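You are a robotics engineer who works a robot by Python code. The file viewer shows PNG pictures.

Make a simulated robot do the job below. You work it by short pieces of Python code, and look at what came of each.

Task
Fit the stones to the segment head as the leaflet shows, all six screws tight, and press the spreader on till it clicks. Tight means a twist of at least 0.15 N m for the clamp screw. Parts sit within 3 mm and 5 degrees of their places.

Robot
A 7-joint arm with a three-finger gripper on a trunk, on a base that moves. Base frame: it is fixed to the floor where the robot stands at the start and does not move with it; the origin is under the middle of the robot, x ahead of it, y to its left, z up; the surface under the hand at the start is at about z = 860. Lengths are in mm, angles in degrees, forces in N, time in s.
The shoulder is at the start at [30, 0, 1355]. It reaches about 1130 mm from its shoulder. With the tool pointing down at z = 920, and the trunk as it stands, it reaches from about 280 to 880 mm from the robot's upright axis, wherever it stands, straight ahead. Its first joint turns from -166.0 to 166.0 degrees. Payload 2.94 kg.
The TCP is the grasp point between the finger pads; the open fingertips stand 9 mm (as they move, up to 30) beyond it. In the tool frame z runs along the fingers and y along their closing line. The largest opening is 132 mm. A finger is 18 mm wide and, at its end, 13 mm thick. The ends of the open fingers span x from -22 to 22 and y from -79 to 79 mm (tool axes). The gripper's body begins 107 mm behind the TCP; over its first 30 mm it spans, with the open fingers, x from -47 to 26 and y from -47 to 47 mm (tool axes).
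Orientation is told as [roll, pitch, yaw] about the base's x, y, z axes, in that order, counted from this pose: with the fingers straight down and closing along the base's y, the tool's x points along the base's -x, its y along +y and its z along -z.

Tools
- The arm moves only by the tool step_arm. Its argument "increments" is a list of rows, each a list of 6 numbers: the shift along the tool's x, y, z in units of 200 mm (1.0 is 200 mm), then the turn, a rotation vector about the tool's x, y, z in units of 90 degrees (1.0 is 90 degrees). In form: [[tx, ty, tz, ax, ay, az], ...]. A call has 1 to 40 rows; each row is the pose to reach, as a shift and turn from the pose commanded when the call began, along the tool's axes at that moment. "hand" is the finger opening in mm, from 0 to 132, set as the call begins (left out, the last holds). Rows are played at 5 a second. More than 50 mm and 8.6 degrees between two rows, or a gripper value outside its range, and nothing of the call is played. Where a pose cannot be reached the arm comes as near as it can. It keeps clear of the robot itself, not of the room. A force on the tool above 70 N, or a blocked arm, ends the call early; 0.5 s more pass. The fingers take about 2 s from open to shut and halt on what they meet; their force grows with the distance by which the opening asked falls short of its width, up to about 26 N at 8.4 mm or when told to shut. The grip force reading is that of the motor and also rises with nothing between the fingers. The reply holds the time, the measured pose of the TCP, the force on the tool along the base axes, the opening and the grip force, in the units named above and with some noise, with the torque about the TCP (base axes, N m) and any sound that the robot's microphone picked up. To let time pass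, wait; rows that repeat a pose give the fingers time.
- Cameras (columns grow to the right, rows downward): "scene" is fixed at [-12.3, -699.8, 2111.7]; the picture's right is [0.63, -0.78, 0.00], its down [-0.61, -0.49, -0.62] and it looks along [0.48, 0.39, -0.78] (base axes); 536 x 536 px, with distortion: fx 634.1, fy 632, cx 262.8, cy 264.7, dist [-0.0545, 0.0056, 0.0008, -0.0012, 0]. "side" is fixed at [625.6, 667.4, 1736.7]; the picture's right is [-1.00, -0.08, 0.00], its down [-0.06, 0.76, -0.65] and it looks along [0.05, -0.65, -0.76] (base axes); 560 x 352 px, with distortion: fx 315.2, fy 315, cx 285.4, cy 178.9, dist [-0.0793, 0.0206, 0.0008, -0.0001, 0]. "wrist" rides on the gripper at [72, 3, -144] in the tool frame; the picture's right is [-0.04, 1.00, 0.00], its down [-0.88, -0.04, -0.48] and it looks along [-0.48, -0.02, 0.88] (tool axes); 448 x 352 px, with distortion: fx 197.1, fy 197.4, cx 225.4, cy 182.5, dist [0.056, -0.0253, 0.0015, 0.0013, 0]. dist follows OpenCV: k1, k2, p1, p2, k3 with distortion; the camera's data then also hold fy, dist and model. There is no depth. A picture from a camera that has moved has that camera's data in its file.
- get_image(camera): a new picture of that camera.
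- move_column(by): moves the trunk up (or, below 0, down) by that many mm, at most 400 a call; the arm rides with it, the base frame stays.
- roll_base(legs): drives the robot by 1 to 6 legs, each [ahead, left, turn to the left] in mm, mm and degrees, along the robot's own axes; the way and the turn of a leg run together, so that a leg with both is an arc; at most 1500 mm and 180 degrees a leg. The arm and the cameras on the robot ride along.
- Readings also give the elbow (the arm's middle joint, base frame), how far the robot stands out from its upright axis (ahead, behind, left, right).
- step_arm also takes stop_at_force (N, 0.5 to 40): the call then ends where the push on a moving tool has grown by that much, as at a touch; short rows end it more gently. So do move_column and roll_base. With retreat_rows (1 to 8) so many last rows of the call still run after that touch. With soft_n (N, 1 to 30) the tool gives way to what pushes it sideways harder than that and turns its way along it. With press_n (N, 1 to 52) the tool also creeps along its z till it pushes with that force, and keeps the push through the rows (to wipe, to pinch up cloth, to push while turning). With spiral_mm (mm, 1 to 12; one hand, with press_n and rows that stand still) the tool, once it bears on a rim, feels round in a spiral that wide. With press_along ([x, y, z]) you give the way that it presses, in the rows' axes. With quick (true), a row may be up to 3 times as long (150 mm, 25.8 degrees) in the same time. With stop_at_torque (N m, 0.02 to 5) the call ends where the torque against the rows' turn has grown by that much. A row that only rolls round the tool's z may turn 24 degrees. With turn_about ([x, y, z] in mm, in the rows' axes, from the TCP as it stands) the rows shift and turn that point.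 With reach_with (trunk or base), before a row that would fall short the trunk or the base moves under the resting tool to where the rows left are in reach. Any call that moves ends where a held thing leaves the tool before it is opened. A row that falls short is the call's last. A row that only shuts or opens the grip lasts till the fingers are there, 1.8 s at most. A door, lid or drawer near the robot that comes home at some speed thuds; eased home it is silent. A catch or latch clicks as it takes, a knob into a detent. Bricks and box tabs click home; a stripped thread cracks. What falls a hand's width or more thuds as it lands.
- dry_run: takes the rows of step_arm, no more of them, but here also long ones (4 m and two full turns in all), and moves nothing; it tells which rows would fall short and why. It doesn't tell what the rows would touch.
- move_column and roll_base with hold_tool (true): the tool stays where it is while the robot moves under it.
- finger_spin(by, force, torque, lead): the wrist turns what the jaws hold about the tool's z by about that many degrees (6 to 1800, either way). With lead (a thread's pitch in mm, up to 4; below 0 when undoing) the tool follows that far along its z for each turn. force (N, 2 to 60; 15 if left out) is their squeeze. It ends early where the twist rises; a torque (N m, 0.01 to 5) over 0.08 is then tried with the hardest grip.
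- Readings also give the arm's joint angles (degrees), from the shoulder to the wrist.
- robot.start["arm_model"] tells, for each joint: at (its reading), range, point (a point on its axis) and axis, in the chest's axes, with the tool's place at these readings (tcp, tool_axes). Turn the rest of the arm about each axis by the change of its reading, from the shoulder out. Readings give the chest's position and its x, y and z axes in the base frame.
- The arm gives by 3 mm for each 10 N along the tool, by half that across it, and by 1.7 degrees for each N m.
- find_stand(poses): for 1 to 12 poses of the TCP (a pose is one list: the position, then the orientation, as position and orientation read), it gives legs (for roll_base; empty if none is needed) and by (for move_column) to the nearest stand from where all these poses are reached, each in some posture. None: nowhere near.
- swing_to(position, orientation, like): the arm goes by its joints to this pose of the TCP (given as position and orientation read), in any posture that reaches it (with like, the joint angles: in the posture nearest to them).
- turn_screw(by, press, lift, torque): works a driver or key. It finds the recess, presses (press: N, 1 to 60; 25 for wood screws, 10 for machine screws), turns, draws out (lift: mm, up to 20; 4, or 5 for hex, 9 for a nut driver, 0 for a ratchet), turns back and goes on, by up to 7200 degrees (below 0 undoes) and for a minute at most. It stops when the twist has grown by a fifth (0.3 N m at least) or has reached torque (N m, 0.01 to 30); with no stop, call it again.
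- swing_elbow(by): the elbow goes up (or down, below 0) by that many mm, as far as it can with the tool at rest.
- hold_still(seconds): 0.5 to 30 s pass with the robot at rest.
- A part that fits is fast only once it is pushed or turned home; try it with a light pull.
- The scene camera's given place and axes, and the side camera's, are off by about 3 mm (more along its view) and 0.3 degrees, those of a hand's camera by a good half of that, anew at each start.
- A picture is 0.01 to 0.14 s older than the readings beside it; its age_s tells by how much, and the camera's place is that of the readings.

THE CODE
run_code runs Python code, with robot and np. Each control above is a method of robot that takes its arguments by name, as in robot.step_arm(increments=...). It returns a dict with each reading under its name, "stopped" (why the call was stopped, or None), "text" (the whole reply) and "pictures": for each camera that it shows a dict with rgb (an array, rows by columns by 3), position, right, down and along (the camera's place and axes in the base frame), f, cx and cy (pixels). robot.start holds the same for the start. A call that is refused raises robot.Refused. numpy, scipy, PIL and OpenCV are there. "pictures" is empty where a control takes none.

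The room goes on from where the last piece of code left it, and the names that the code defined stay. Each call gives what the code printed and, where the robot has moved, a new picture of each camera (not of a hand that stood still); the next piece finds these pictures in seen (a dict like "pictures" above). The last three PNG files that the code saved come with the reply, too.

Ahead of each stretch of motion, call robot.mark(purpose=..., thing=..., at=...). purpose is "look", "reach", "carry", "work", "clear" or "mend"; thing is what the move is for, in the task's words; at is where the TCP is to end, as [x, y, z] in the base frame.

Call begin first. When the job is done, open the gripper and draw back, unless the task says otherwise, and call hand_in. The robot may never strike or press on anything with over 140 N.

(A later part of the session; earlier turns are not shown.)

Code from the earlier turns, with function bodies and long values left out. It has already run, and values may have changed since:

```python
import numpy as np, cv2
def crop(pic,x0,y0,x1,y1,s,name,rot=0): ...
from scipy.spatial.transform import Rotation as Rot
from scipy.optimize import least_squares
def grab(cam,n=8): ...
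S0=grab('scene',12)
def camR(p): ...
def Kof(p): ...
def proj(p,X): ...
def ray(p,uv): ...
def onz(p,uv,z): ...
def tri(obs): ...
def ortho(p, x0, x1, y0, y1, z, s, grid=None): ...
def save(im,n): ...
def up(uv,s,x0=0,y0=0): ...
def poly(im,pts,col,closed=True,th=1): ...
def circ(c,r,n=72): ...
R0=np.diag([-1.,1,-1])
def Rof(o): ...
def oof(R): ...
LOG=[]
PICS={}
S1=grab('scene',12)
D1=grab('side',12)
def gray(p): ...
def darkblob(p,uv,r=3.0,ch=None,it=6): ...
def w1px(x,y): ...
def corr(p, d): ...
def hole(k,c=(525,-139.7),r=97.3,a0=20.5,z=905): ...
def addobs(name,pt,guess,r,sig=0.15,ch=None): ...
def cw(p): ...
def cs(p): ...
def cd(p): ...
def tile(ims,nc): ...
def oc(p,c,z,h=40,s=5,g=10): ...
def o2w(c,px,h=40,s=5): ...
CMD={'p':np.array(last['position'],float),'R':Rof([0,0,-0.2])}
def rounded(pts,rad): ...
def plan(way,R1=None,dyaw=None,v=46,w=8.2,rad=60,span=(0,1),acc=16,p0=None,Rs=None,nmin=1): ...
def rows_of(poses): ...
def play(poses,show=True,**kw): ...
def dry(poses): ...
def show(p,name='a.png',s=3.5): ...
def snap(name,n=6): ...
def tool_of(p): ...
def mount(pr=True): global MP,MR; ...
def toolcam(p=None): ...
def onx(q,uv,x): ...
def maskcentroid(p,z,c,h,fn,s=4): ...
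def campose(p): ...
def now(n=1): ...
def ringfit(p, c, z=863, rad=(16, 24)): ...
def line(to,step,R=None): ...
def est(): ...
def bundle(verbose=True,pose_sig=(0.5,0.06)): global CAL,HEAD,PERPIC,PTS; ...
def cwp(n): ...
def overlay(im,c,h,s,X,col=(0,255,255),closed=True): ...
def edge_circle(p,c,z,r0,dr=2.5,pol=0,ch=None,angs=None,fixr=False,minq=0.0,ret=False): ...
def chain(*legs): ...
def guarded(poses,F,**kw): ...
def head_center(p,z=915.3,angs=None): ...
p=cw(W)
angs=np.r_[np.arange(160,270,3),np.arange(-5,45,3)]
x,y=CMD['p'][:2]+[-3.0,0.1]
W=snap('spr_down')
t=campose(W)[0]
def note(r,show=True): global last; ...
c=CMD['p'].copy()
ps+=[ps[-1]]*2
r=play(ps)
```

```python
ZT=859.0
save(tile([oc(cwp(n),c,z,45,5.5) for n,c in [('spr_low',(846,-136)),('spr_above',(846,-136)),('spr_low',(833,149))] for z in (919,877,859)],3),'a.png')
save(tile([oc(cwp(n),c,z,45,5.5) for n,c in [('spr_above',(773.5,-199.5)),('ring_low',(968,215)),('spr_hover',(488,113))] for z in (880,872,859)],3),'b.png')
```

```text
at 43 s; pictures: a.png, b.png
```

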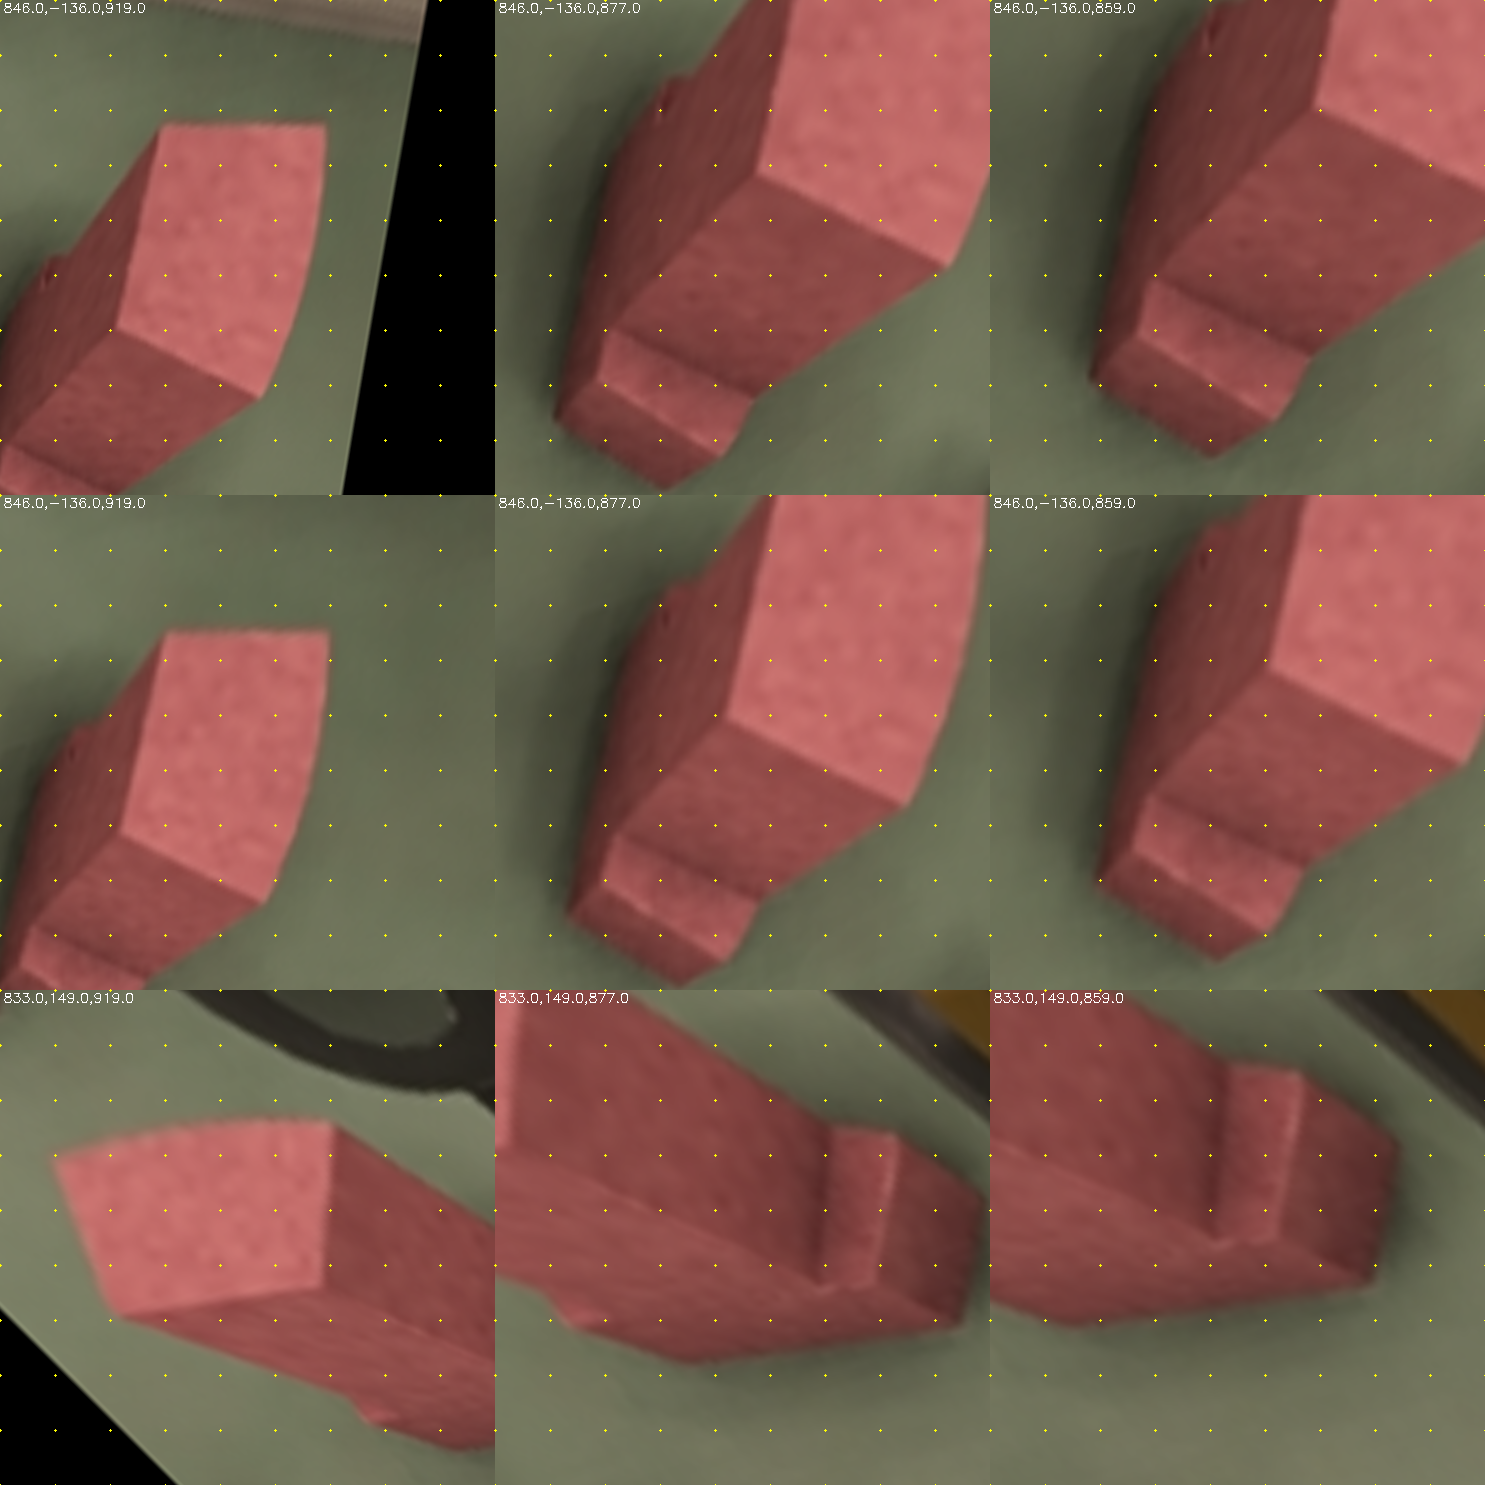

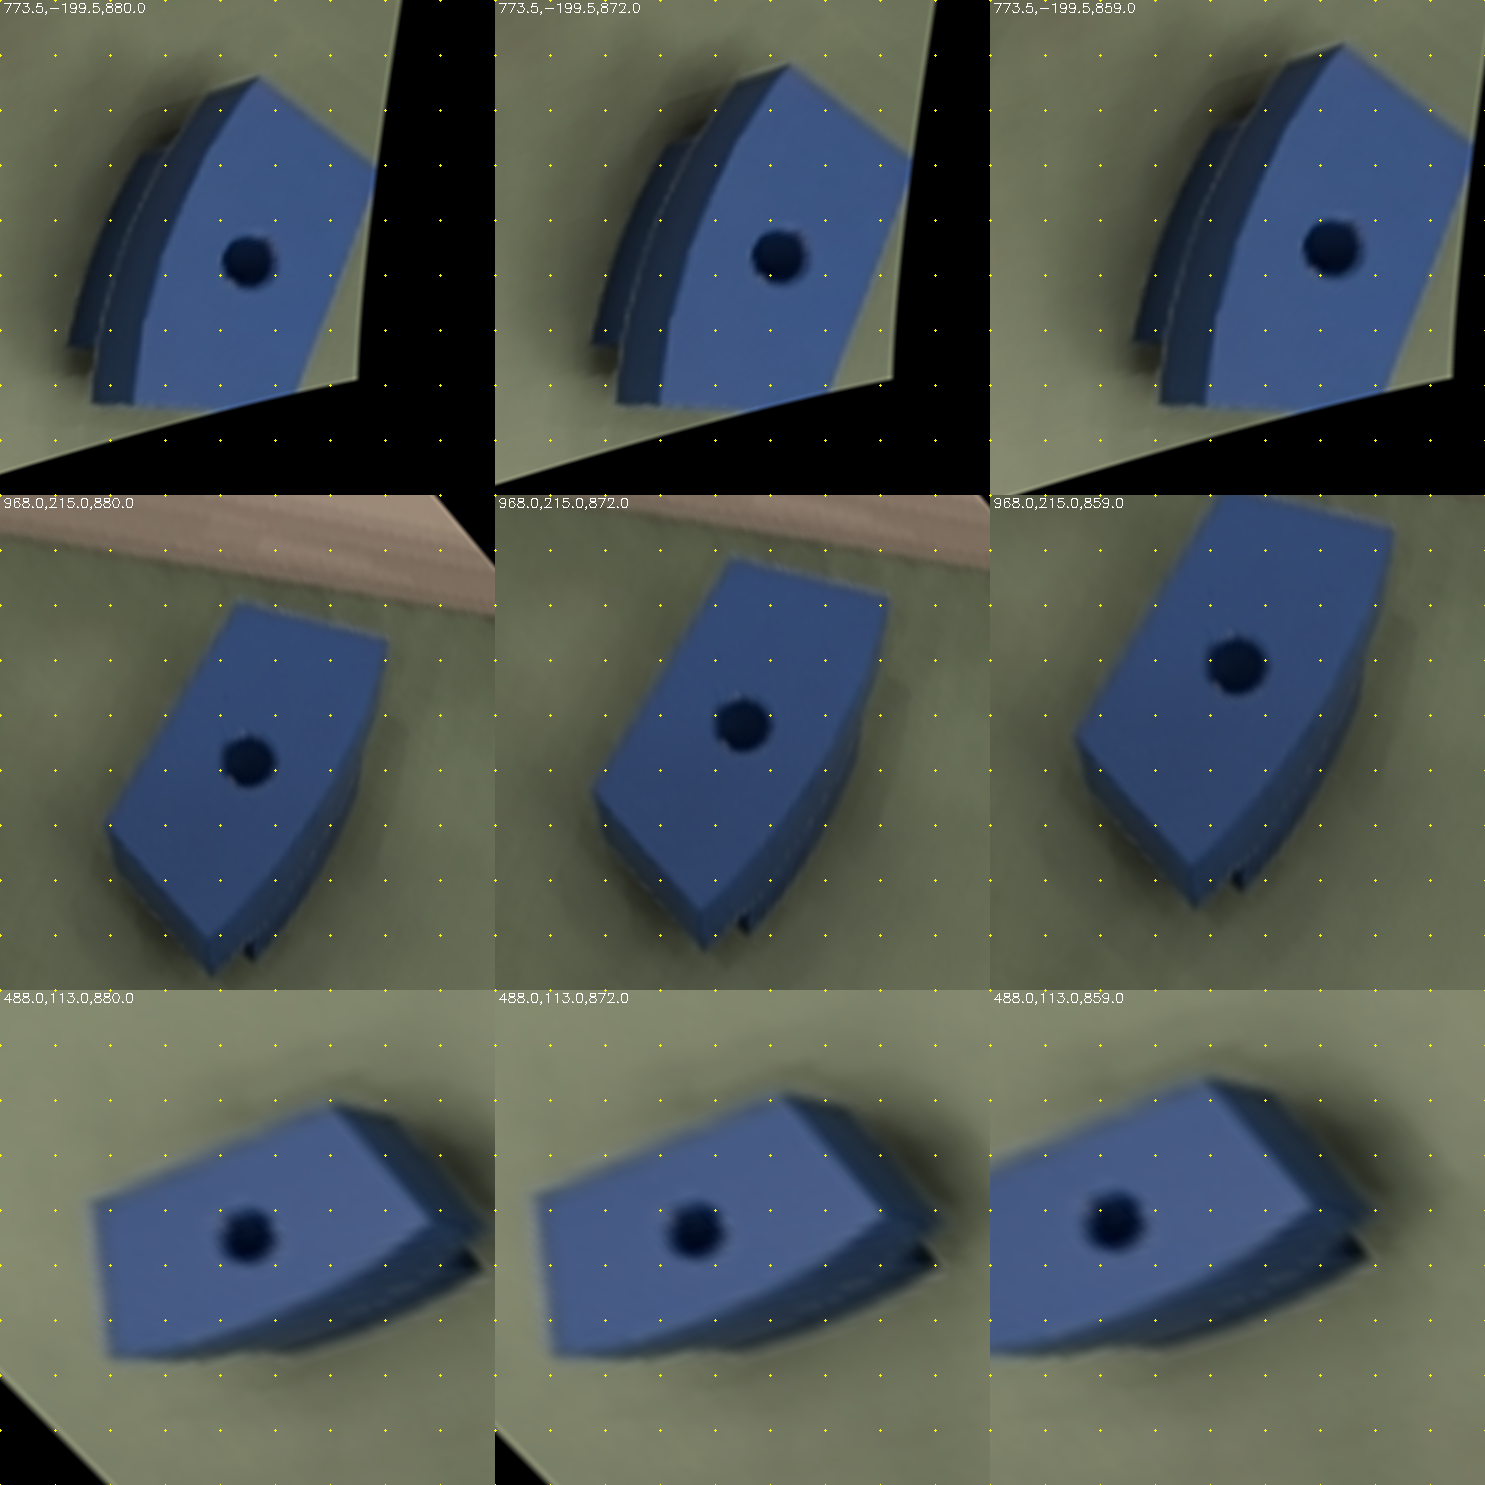

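```python
def outline(sh,n=10,trim=0.12):
    # shape: flat inner at u=-a, outer apex at u=+b (radius Ro), half width at the flat wi, side angle al
    a,b,wi,al,Ro=sh; al=np.radians(al); t=np.linspace(trim,1-trim,n)
    d=np.array([np.cos(al),np.sin(al)]); p0=np.array([-a,wi]); cc=np.array([b-Ro,0]); q=p0-cc
    L=-q@d+np.sqrt((q@d)**2-q@q+Ro*Ro); p1=p0+L*d; th=np.arctan2(p1[1],p1[0]-cc[0])
    P=[];N=[];I=[]
    for x in t: P.append([-a,wi*(2*x-1)]);N.append([-1,0]);I.append(0)
    for x in np.linspace(trim*.6,1-trim*.6,n+4): u=th*(2*x-1); P.append(cc+Ro*np.array([np.cos(u),np.sin(u)]));N.append([np.cos(u),np.sin(u)]);I.append(1)
    for s_,i in((1,2),(-1,3)):
        for x in t: P.append((p0+x*L*d)*[1,s_]);N.append([-d[1],d[0]*s_]);I.append(i)
    return np.array(P,float),np.array(N,float),np.array(I)
def R2(a): a=np.radians(a); return np.array([[np.cos(a),-np.sin(a)],[np.sin(a),np.cos(a)]])
def closed_outline(sh):
    P,N,I=outline(sh,8,0); return np.vstack([P[I==2],P[I==1][::-1],P[I==3][::-1]])
CH={'stone':np.float32([1.0,-0.35,0]),'clamp':np.float32([-0.55,0,1.0])}
def edges(p,kind,pose,z,sh,dr,use=(0,1,2,3)):
    f=p['f32']; g=np.ascontiguousarray(f@CH[kind]); P,N,I=outline(sh); Rm=R2(pose[2]); E=[];idx=[];Q=[]
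    for j,(pp,nn) in enumerate(zip(P,N)):
        if I[j] not in use: continue
        s=np.arange(-dr,dr,0.05); X=(pp+s[:,None]*nn)@Rm.T+pose[:2]; X=np.c_[X,np.full(len(s),z)]
        uv=proj(p,X).astype(np.float32)
        if uv.min()<1 or uv[:,0].max()>g.shape[1]-2 or uv[:,1].max()>g.shape[0]-2: continue
        v=cv2.remap(g,uv[None,:,0],uv[None,:,1],cv2.INTER_CUBIC)[0]; c=cv2.remap(f,uv[None,:1,0],uv[None,:1,1],cv2.INTER_LINEAR)[0,0]
        ok=(c[0]>1.45*c[1] and c[2]>0.75*c[1] and c[0]>110) if kind=='stone' else (c[2]>1.25*c[1] and c[2]>70)
        if not ok: continue
        d=-np.gradient(cv2.GaussianBlur(v[:,None],(1,41),7)[:,0]); i=np.argmax(d)
        if 2<i<len(s)-3:
            w=np.clip(d-0.5*d[i],0,None); lo=i;hi=i
            while lo>0 and w[lo]>0: lo-=1
            while hi<len(s)-1 and w[hi]>0: hi+=1
            k=(w[lo:hi+1]*np.arange(lo,hi+1)).sum()/w[lo:hi+1].sum()
            E.append(proj(p,np.r_[(pp+(s[0]+0.05*k)*nn)@Rm.T+pose[:2],z])); idx.append(j); Q.append(d[i]*20)
    return np.array(E),np.array(idx),np.array(Q)
def fit_part(pics,kind,pose,z,sh,freez=False,freesh=False,use=(0,1,2,3),drs=(4,2.5,2)):
    pose=np.array(pose,float); sh=np.array(sh,float)
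    for dr in drs:
        ee=[(p,)+edges(p,kind,pose,z,sh,dr,use) for p in pics]; ee=[e for e in ee if len(e[2])]
        rays=[ray(p,E) for p,E,_,_ in ee]
        def res(x):
            zz=x[3] if freez else z; s_=sh.copy()
            if freesh: s_[1:4]=x[4:7]
            P,N,I=outline(s_); out=[]
            for (p,E,idx,Q),d in zip(ee,rays):
                X=p['position']+d*((zz-p['position'][2])/d[:,2])[:,None]; L=(X[:,:2]-x[:2])@R2(x[2])
                out.append(((L-P[idx])*N[idx]).sum(1))
            return np.r_[np.concatenate(out),0.01*(x[3]-z),0.01*(x[4:7]-sh[1:4]),0.003*(x[:3]-pose)]
        s=least_squares(res,np.r_[pose,z,sh[1:4]],loss='cauchy',f_scale=0.35); pose=s.x[:3]
        if freez: z=s.x[3]
        if freesh: sh[1:4]=s.x[4:7]
    I=outline(sh)[2]; cnt=np.bincount(np.concatenate([I[e[2]] for e in ee]),minlength=4)
    return pose.round(2),round(z,2),sh.round(2),cnt.tolist(),round(float(np.median(abs(s.fun[:-7]))),2)
SH={'stone':np.array([15.3,16,18.9,13,113.]),'clamp':np.array([15,16,23.5,16.3,113.])}
STN=[[572,-420,-84.5],[843,-130,-101],[837,156,6],[733,178,-61],[863,367,142],[966,314,83]]
for n in ['spr_low','spr_above','spr_grip']:
    print(n,fit_part([cwp(n) if n in PERPIC else cw(PICS[n])],'stone',STN[1],919,SH['stone'],freesh=True))
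    print(n,fit_part([cw(PICS[n])],'stone',STN[2],919,SH['stone'],freesh=True))
print('S1 z',fit_part([cw(PICS[n]) for n in ['spr_low','spr_above','rolled']]+[cs(S1),cd(D1)],'stone',STN[1],919,SH['stone'],freez=True,freesh=True))
print('S2 z',fit_part([cw(PICS[n]) for n in ['spr_low','spr_above']]+[cs(S1),cd(D1)],'stone',STN[2],919,SH['stone'],freez=True,freesh=True))
print('S0 z',fit_part([cw(PICS[n]) for n in ['start','rolled']]+[cs(S1),cd(D1)],'stone',STN[0],919,SH['stone'],freez=True,freesh=True))
for n,k,ph in [('ring_low',2,-122),('ring_above',2,-122),('spr_hover',3,-156),('ring_hover',3,-156),('spr_low',1,-37),('spr_above',0,74)]:
    print(n,k,PTS[f'C{k}'].round(1),fit_part([cw(PICS[n])],'clamp',[*PTS[f'C{k}'][:2],ph],880.2,SH['clamp'],freesh=True),onz(cw(PICS[n]),darkblob(PICS[n],proj(cw(PICS[n]),PTS[f'C{k}']),7 if k in(0,2) else 5.5,2),880.2).round(2))
```

```text
spr_low (array([ 846.6 , -130.99, -103.16]), 919, array([ 15.3 ,  16.59,  18.83,  13.03, 113.  ]), [10, 14, 10, 10], 0.04)
code32:6: RuntimeWarning: invalid value encountered in sqrt
  L=-q@d+np.sqrt((q@d)**2-q@q+Ro*Ro); p1=p0+L*d; th=np.arctan2(p1[1],p1[0]-cc[0])
spr_low (array([836.58, 157.  ,   7.82]), 919, array([ 15.3 ,  17.01,  19.22,  12.74, 113.  ]), [10, 14, 10, 10], 0.07)
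spr_above (array([ 844.46, -131.71, -103.11]), 919, array([ 15.3 ,  16.39,  18.8 ,  13.04, 113.  ]), [10, 14, 10, 10], 0.06)
spr_above (array([833.76, 153.57,   8.17]), 919, array([ 15.3 ,  16.52,  18.85,  13.12, 113.  ]), [10, 14, 10, 10], 0.05)
spr_grip (array([ 846.58, -130.88, -103.16]), 919, array([ 15.3 ,  16.53,  18.86,  13.18, 113.  ]), [10, 14, 10, 10], 0.05)
spr_grip (array([836.57, 157.01,   7.89]), 919, array([ 15.3 ,  16.98,  19.24,  12.69, 113.  ]), [10, 14, 10, 10], 0.08)
S1 z (array([ 843.24, -129.96, -102.09]), np.float64(921.26), array([ 15.3 ,  16.45,  18.7 ,  12.84, 113.  ]), [41, 55, 34, 49], 0.32)
S2 z (array([833.7 , 152.43,   6.69]), np.float64(921.77), array([ 15.3 ,  17.64,  18.72,  12.12, 113.  ]), [39, 14, 26, 37], 0.31)
S0 z (array([ 570.54, -421.04,  -84.52]), np.float64(920.35), array([ 15.3 ,  16.33,  18.64,  13.13, 113.  ]), [39, 41, 33, 31], 0.12)
ring_low 2 [964.5 214.7 880.2] (array([ 964.95,  216.2 , -121.26]), 880.2, array([ 15.  ,  16.83,  23.76,  17.  , 113.  ]), [10, 14, 10, 10], 0.03) [963.52 214.91 880.2 ]
ring_above 2 [964.5 214.7 880.2] (array([ 966.06,  216.52, -121.25]), 880.2, array([ 15.  ,  16.85,  23.96,  16.64, 113.  ]), [10, 14, 10, 10], 0.05) [964.95 215.02 880.2 ]
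spr_hover 3 [487.7 112.7 880.2] (array([ 489.05,  113.46, -156.6 ]), 880.2, array([ 15.  ,  16.31,  24.22,  16.26, 113.  ]), [10, 14, 10, 10], 0.07) [487.92 112.7  880.2 ]
ring_hover 3 [487.7 112.7 880.2] (array([ 488.01,  113.68, -156.28]), 880.2, array([ 15.  ,  16.15,  24.32,  16.54, 113.  ]), [10, 14, 10, 10], 0.06) [487.19 112.71 880.2 ]
spr_low 1 [918.1  -5.6 880.2] (array([918.93,  -3.71, -35.53]), 880.2, array([ 15.  ,  17.19,  23.73,  16.69, 113.  ]), [10, 14, 10, 10], 0.11) [919.54  -4.75 880.2 ]
spr_above 0 [ 770.8 -199.5  880.2] (array([ 769.71, -201.25,   69.43]), 880.2, array([ 15.  ,  16.78,  23.72,  16.95, 113.  ]), [6, 14, 2, 9], 0.05) [ 769.99 -199.6   880.2 ]
at 43 s; pictures: none, as the robot has not moved
```

```python
p=cw(PICS['ring_down2']); hc=head_center(p)[0][:2]
def polar(p,hc,z,a0,a1,r0=70,r1=130,s=8):
    rs=np.arange(r1,r0,-1/s); an=np.radians(np.arange(a0,a1,np.degrees(1/s/97)))
    X=np.stack([hc[0]+rs[:,None]*np.cos(an),hc[1]+rs[:,None]*np.sin(an),np.full((len(rs),len(an)),z)],-1)
    uv=proj(p,X).astype(np.float32); im=cv2.remap(p['rgb'],uv[...,0],uv[...,1],cv2.INTER_CUBIC)
    for r_ in range(r0,r1,5): y=int((r1-r_)*s); cv2.line(im,(0,y),(20,y),(255,255,0),1); cv2.putText(im,str(r_),(22,y+4),0,0.4,(255,255,0),1)
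    for a in range(int(a0),int(a1),5): x=int((a-a0)/np.degrees(1/s/97)); cv2.line(im,(x,0),(x,15),(255,255,0),1); cv2.putText(im,str(a),(x-10,28),0,0.4,(255,255,0),1)
    return im
save(np.vstack([polar(p,hc,z,130,250) for z in (915.3,911.5,897)]),'a.png')
```

```text
at 43 s; pictures: a.png
```

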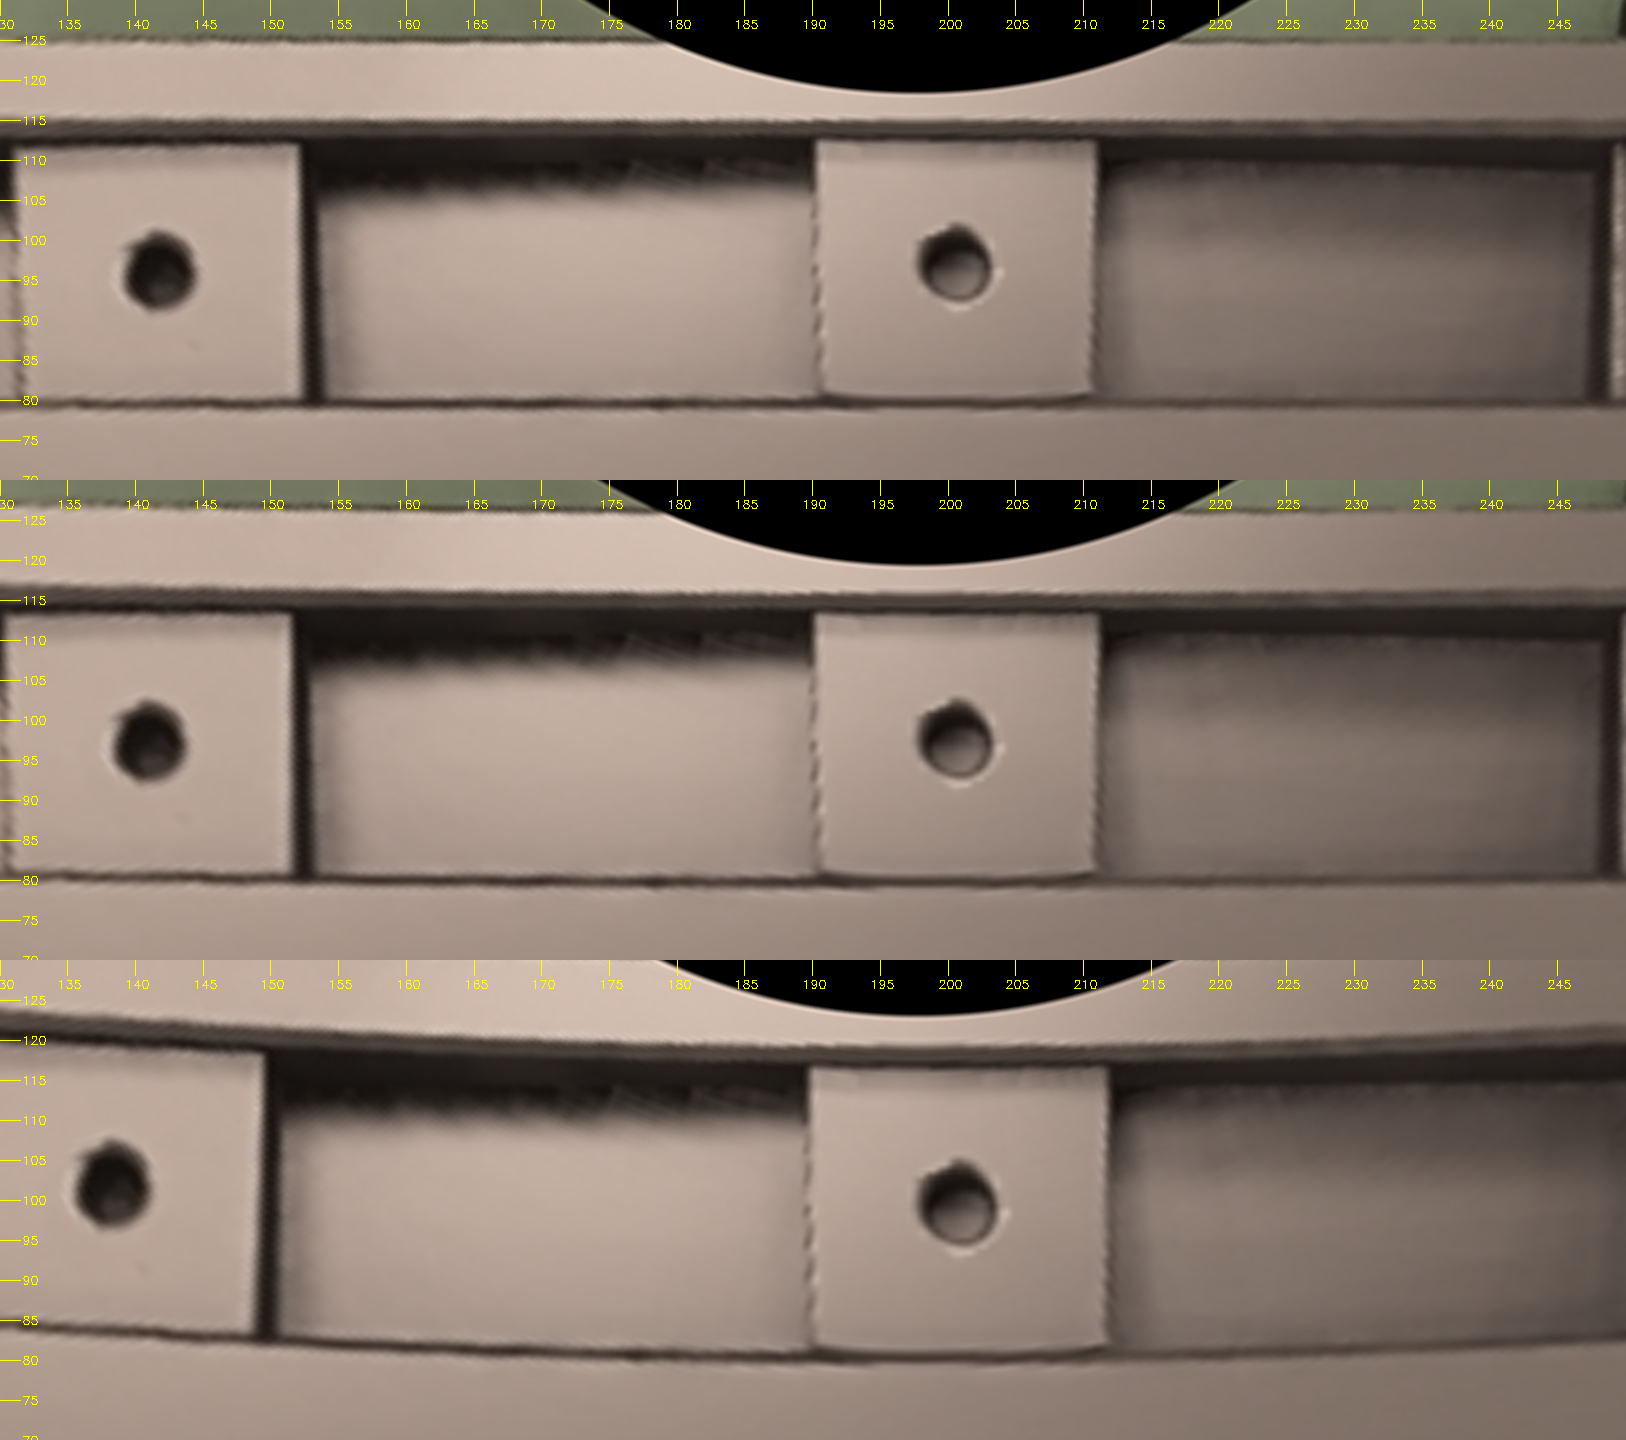

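```python
SH={'stone':np.array([15.3,16.2,18.6,13.05,112.5]),'clamp':np.array([15,16.6,24.0,16.6,112.5])}
ZS=920.8; ZC=880.2
for k in range(6):
    o=fit_part([cs(S0 if k==5 else S1),cd(D1)],'stone',STN[k],ZS,SH['stone']); print(k,o); STN[k]=list(o[0])
def release(w,n=2): return play([(CMD['p'].copy(),CMD['R'])]*n,hand=w)
def travel(to,yaw,ztop,dyaw=None,rad=(35,40),span=(0.12,0.88),hand=None,ztop2=None,settle=True,mid=None,R=None):
    c=CMD['p']; to=np.array(to,float); z2=ztop if ztop2 is None else ztop2
    way=[[c[0],c[1],ztop]]+([] if mid is None else [mid])+[[to[0],to[1],z2],to]
    rad=list(rad) if mid is None else [rad[0],80,rad[1]]
    ps=plan(way,Rof([0,0,yaw]) if R is None else R,dyaw=dyaw,rad=rad,span=span)
    if settle: ps.append(ps[-1])
    t=dry(ps)
    if 'every row is in reach' not in t: print(t); raise RuntimeError('reach')
    return play(ps,**({} if hand is None else {'hand':hand}))
def tool_xyz(p,X):
    t,R=campose(p); return R.T@(np.asarray(X)-t)
def draw_part(p,kind,pose,z,h=45,s=8):
    im=oc(p,pose[:2],z,h,s); overlay(im,pose[:2],h,s,closed_outline(SH[kind])@R2(pose[2]).T+pose[:2]); return im
robot.mark(purpose='clear',thing='spreader',at=[523,-138,964])
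release(52)
robot.mark(purpose='reach',thing='stone',at=[STN[0][0],STN[0][1],923])
travel([STN[0][0],STN[0][1],962],STN[0][2]+90,1015,ztop2=1005)
W=snap('s0_above'); o=fit_part([cw(W)],'stone',STN[0],ZS,SH['stone']); print(o,campose(W)[0].round(2)); show(W); save(draw_part(cw(W),'stone',o[0],ZS),'b.png')
```

```text
0 (array([ 570.12, -421.14,  -84.31]), 920.8, array([ 15.3 ,  16.2 ,  18.6 ,  13.05, 112.5 ]), [19, 14, 14, 10], 0.14)
1 (array([ 843.54, -130.36, -102.8 ]), 920.8, array([ 15.3 ,  16.2 ,  18.6 ,  13.05, 112.5 ]), [18, 13, 2, 19], 0.12)
2 (array([834.2 , 152.02,   6.79]), 920.8, array([ 15.3 ,  16.2 ,  18.6 ,  13.05, 112.5 ]), [19, 0, 9, 17], 0.12)
3 (array([734.43, 180.54, -62.31]), 920.8, array([ 15.3 ,  16.2 ,  18.6 ,  13.05, 112.5 ]), [18, 13, 9, 12], 0.15)
4 (array([860.32, 369.  , 142.94]), 920.8, array([ 15.3 ,  16.2 ,  18.6 ,  13.05, 112.5 ]), [0, 25, 10, 15], 0.07)
5 (array([961.56, 310.9 ,  83.42]), 920.8, array([ 15.3 ,  16.2 ,  18.6 ,  13.05, 112.5 ]), [19, 13, 19, 0], 0.11)
t 44.9 pos [522.7, -137.3, 963.5] ori [0.2, 0.2, 20.0] F [-0.3, 0.8, -0.1] mF [-0.14, -0.06, -0.28] T [-0.02, -0.02, 0.05] w 52.4 g 0.1 stop   
t 47.5 pos [573.8, -420.3, 961.7] ori [0.3, 0.2, 5.6] F [-0.4, 0.1, -0.1] mF None T [0.0, -0.01, 0.02] w 52.4 g 0.0 stop   
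(array([ 571.34, -421.25,  -84.19]), 920.8, array([ 15.3 ,  16.2 ,  18.6 ,  13.05, 112.5 ]), [10, 14, 10, 10], 0.07) [ 575.2  -419.89  961.74]
at 47 s; pictures: scene, wrist, side, a.png, b.png
```

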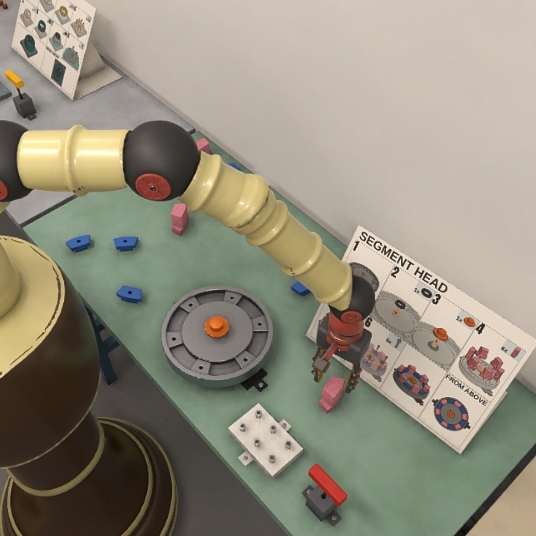

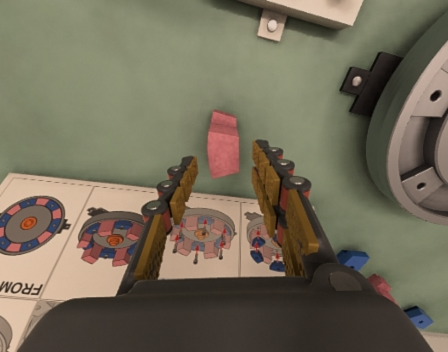

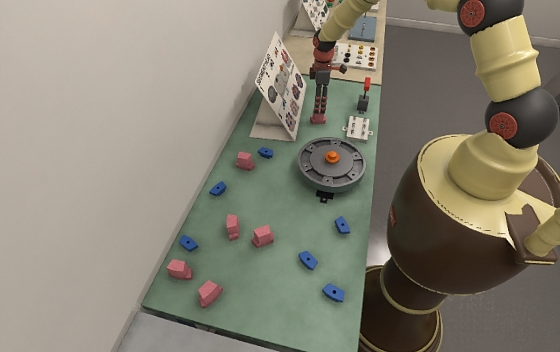

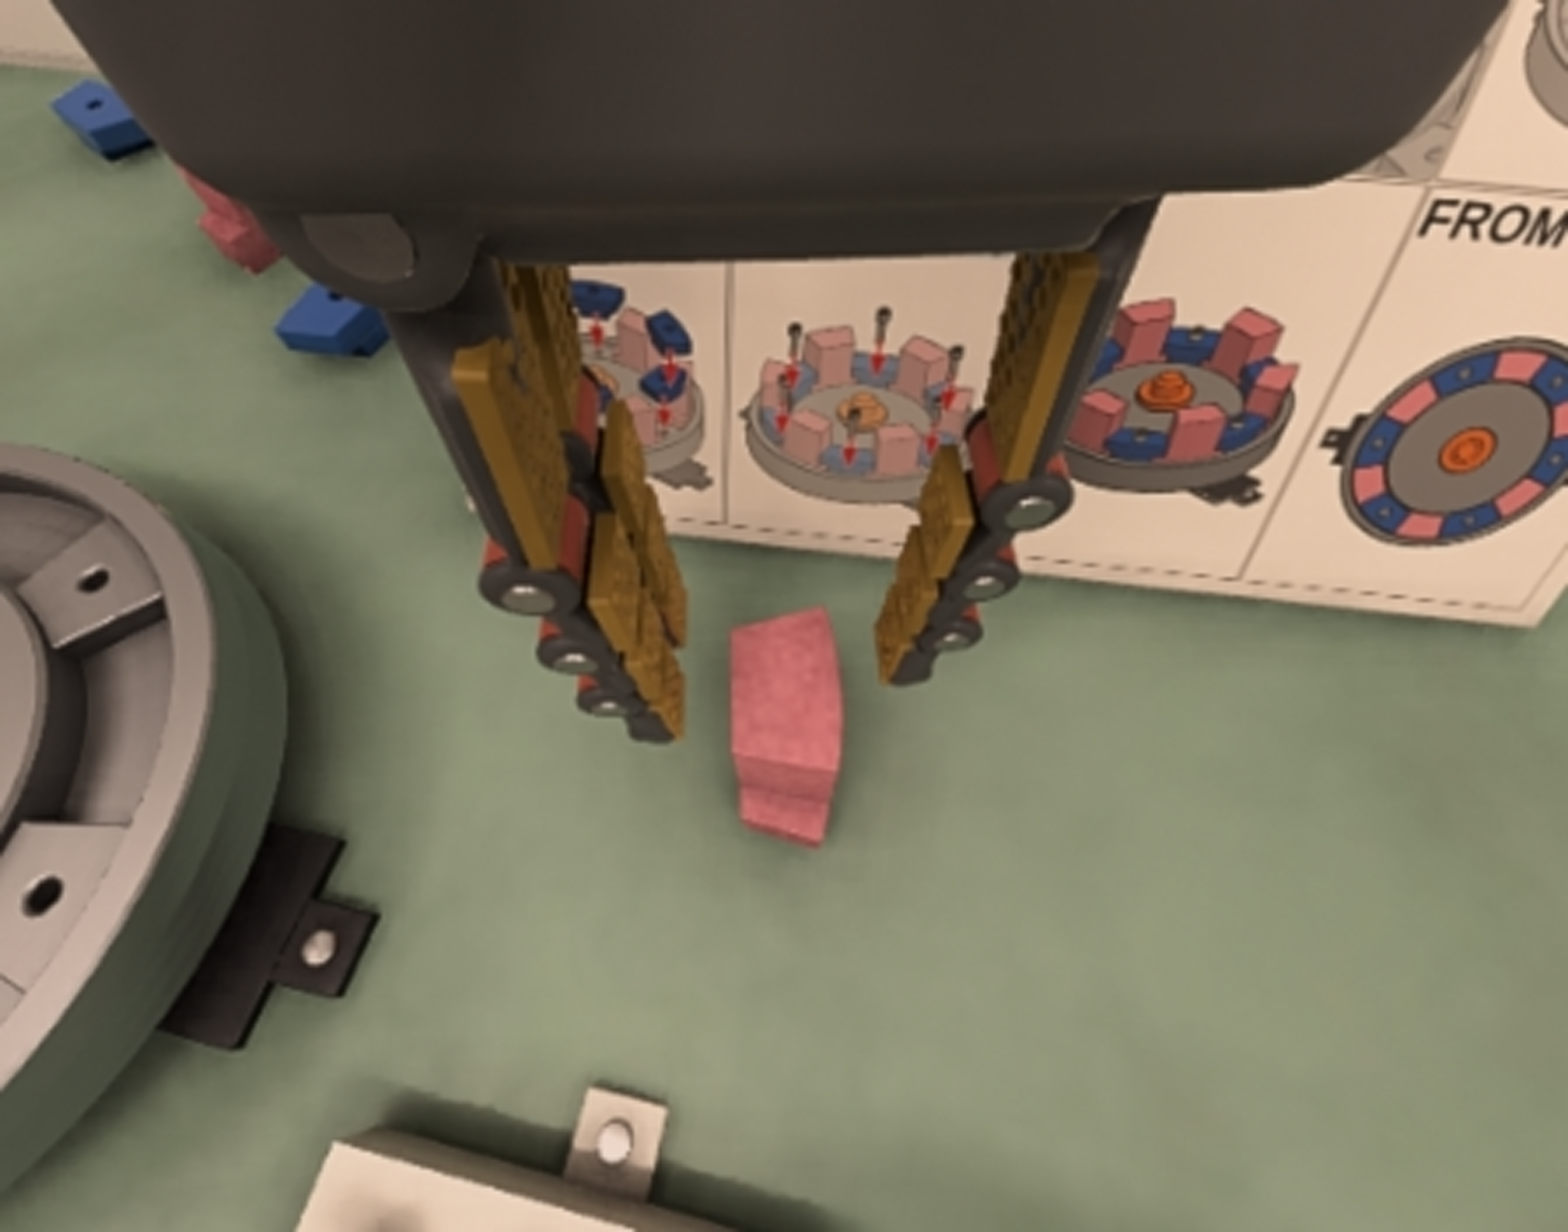

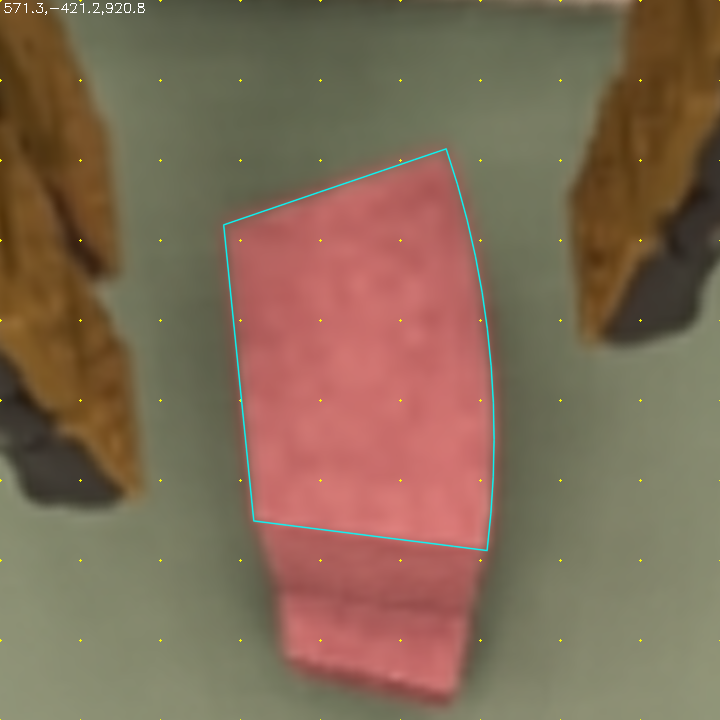

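```python
def sync():
    CMD['p']=est()
def part_in_tool(p,kind,ztool,guess,use=(0,1,2,3),drs=(3,2,1.5),freez=False):
    # fit in a level frame tied to the tool: x=-tool x, y=tool y, z=-tool z
    q=dict(p); q['position']=R0@MP; q['right'],q['down'],q['along']=MR@R0; q=corr(q,CAL['w'])
    return fit_part([q],kind,guess,-ztool,SH[kind],use=use,drs=drs,freez=freez),q
def take_stone(k,opt):
    # opt=+1: finger pair on the flat face; -1: pair on the round face
    global W,HELD
    W=snap(f's{k}_above'); o=fit_part([cw(W)],'stone',STN[k],ZS,SH['stone'],drs=(6,3,2)); t,R=campose(W); print('seen',o,t.round(1))
    assert min(o[3])>=5 and o[4]<0.25
    ph=o[0][2]; c=o[0][:2]+R2(ph)@[0.45,0]; d=c-t[:2]; dy=(ph+90*opt-oof(R)[2]+180)%360-180
    assert np.linalg.norm(d)<9 and abs(dy)<6
    x,y=CMD['p'][:2]+d; zg=ZS+2+CMD['p'][2]-est()[2]; Rg=Rot.from_euler('z',dy,degrees=True).as_matrix()@CMD['R']
    ps=plan([[x,y,CMD['p'][2]-9],[x,y,zg]],Rg,v=5,acc=3,rad=4,span=(0,0.4))
    r=guarded(ps,6)
    if r['stopped']: return False
    W=snap(f's{k}_low',3); o,q=part_in_tool(W,'stone',campose(W)[0][2]-ZS,[0,0,-90*opt]); print('low',o)
    if min(o[3])<5 or np.linalg.norm(o[0][:2])>3.5: return False
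    r=play([(CMD['p'].copy(),CMD['R'])]*3,hand=21)
    W=snap(f's{k}_grip'); zt=est()[2]-ZS; o,q=part_in_tool(W,'stone',zt,[0,0,-90*opt]); print('held',o,'ztool',round(zt,2))
    HELD={'kind':'stone','zt':zt,'pose':o[0],'opt':opt}
    save(draw_part(q,'stone',o[0],-zt),'b.png')
    return 28<r['gripper_width']<34
ok=take_stone(0,1); print(ok); show(W)
```

```text
seen (array([ 571.34, -421.25,  -84.21]), 920.8, array([ 15.3 ,  16.2 ,  18.6 ,  13.05, 112.5 ]), [10, 14, 10, 10], 0.08) [ 575.2 -419.9  961.7]
t 49.8 pos [567.6, -422.3, 921.0] ori [0.3, 0.2, 5.6] F [-0.4, 0.5, 0.0] mF None T [-0.03, 0.0, 0.01] w 52.4 g 0.1 stop   
low (array([  0.59,   0.73, -89.93]), np.float64(-0.31), array([ 15.3 ,  16.2 ,  18.6 ,  13.05, 112.5 ]), [10, 14, 10, 10], 0.19)
t 51.4 pos [568.0, -422.6, 921.2] ori [0.3, 0.2, 6.1] F [1.1, -0.1, 0.1] mF [-0.09, 0.11, 0.07] T [0.0, -0.02, 0.01] w 31.6 g 25.4 stop   
held (array([  1.27,   0.14, -89.19]), np.float64(-1.52), array([ 15.3 ,  16.2 ,  18.6 ,  13.05, 112.5 ]), [6, 13, 10, 10], 0.11) ztool 1.52
True
at 51 s; pictures: scene, wrist, side, b.png, a.png
```

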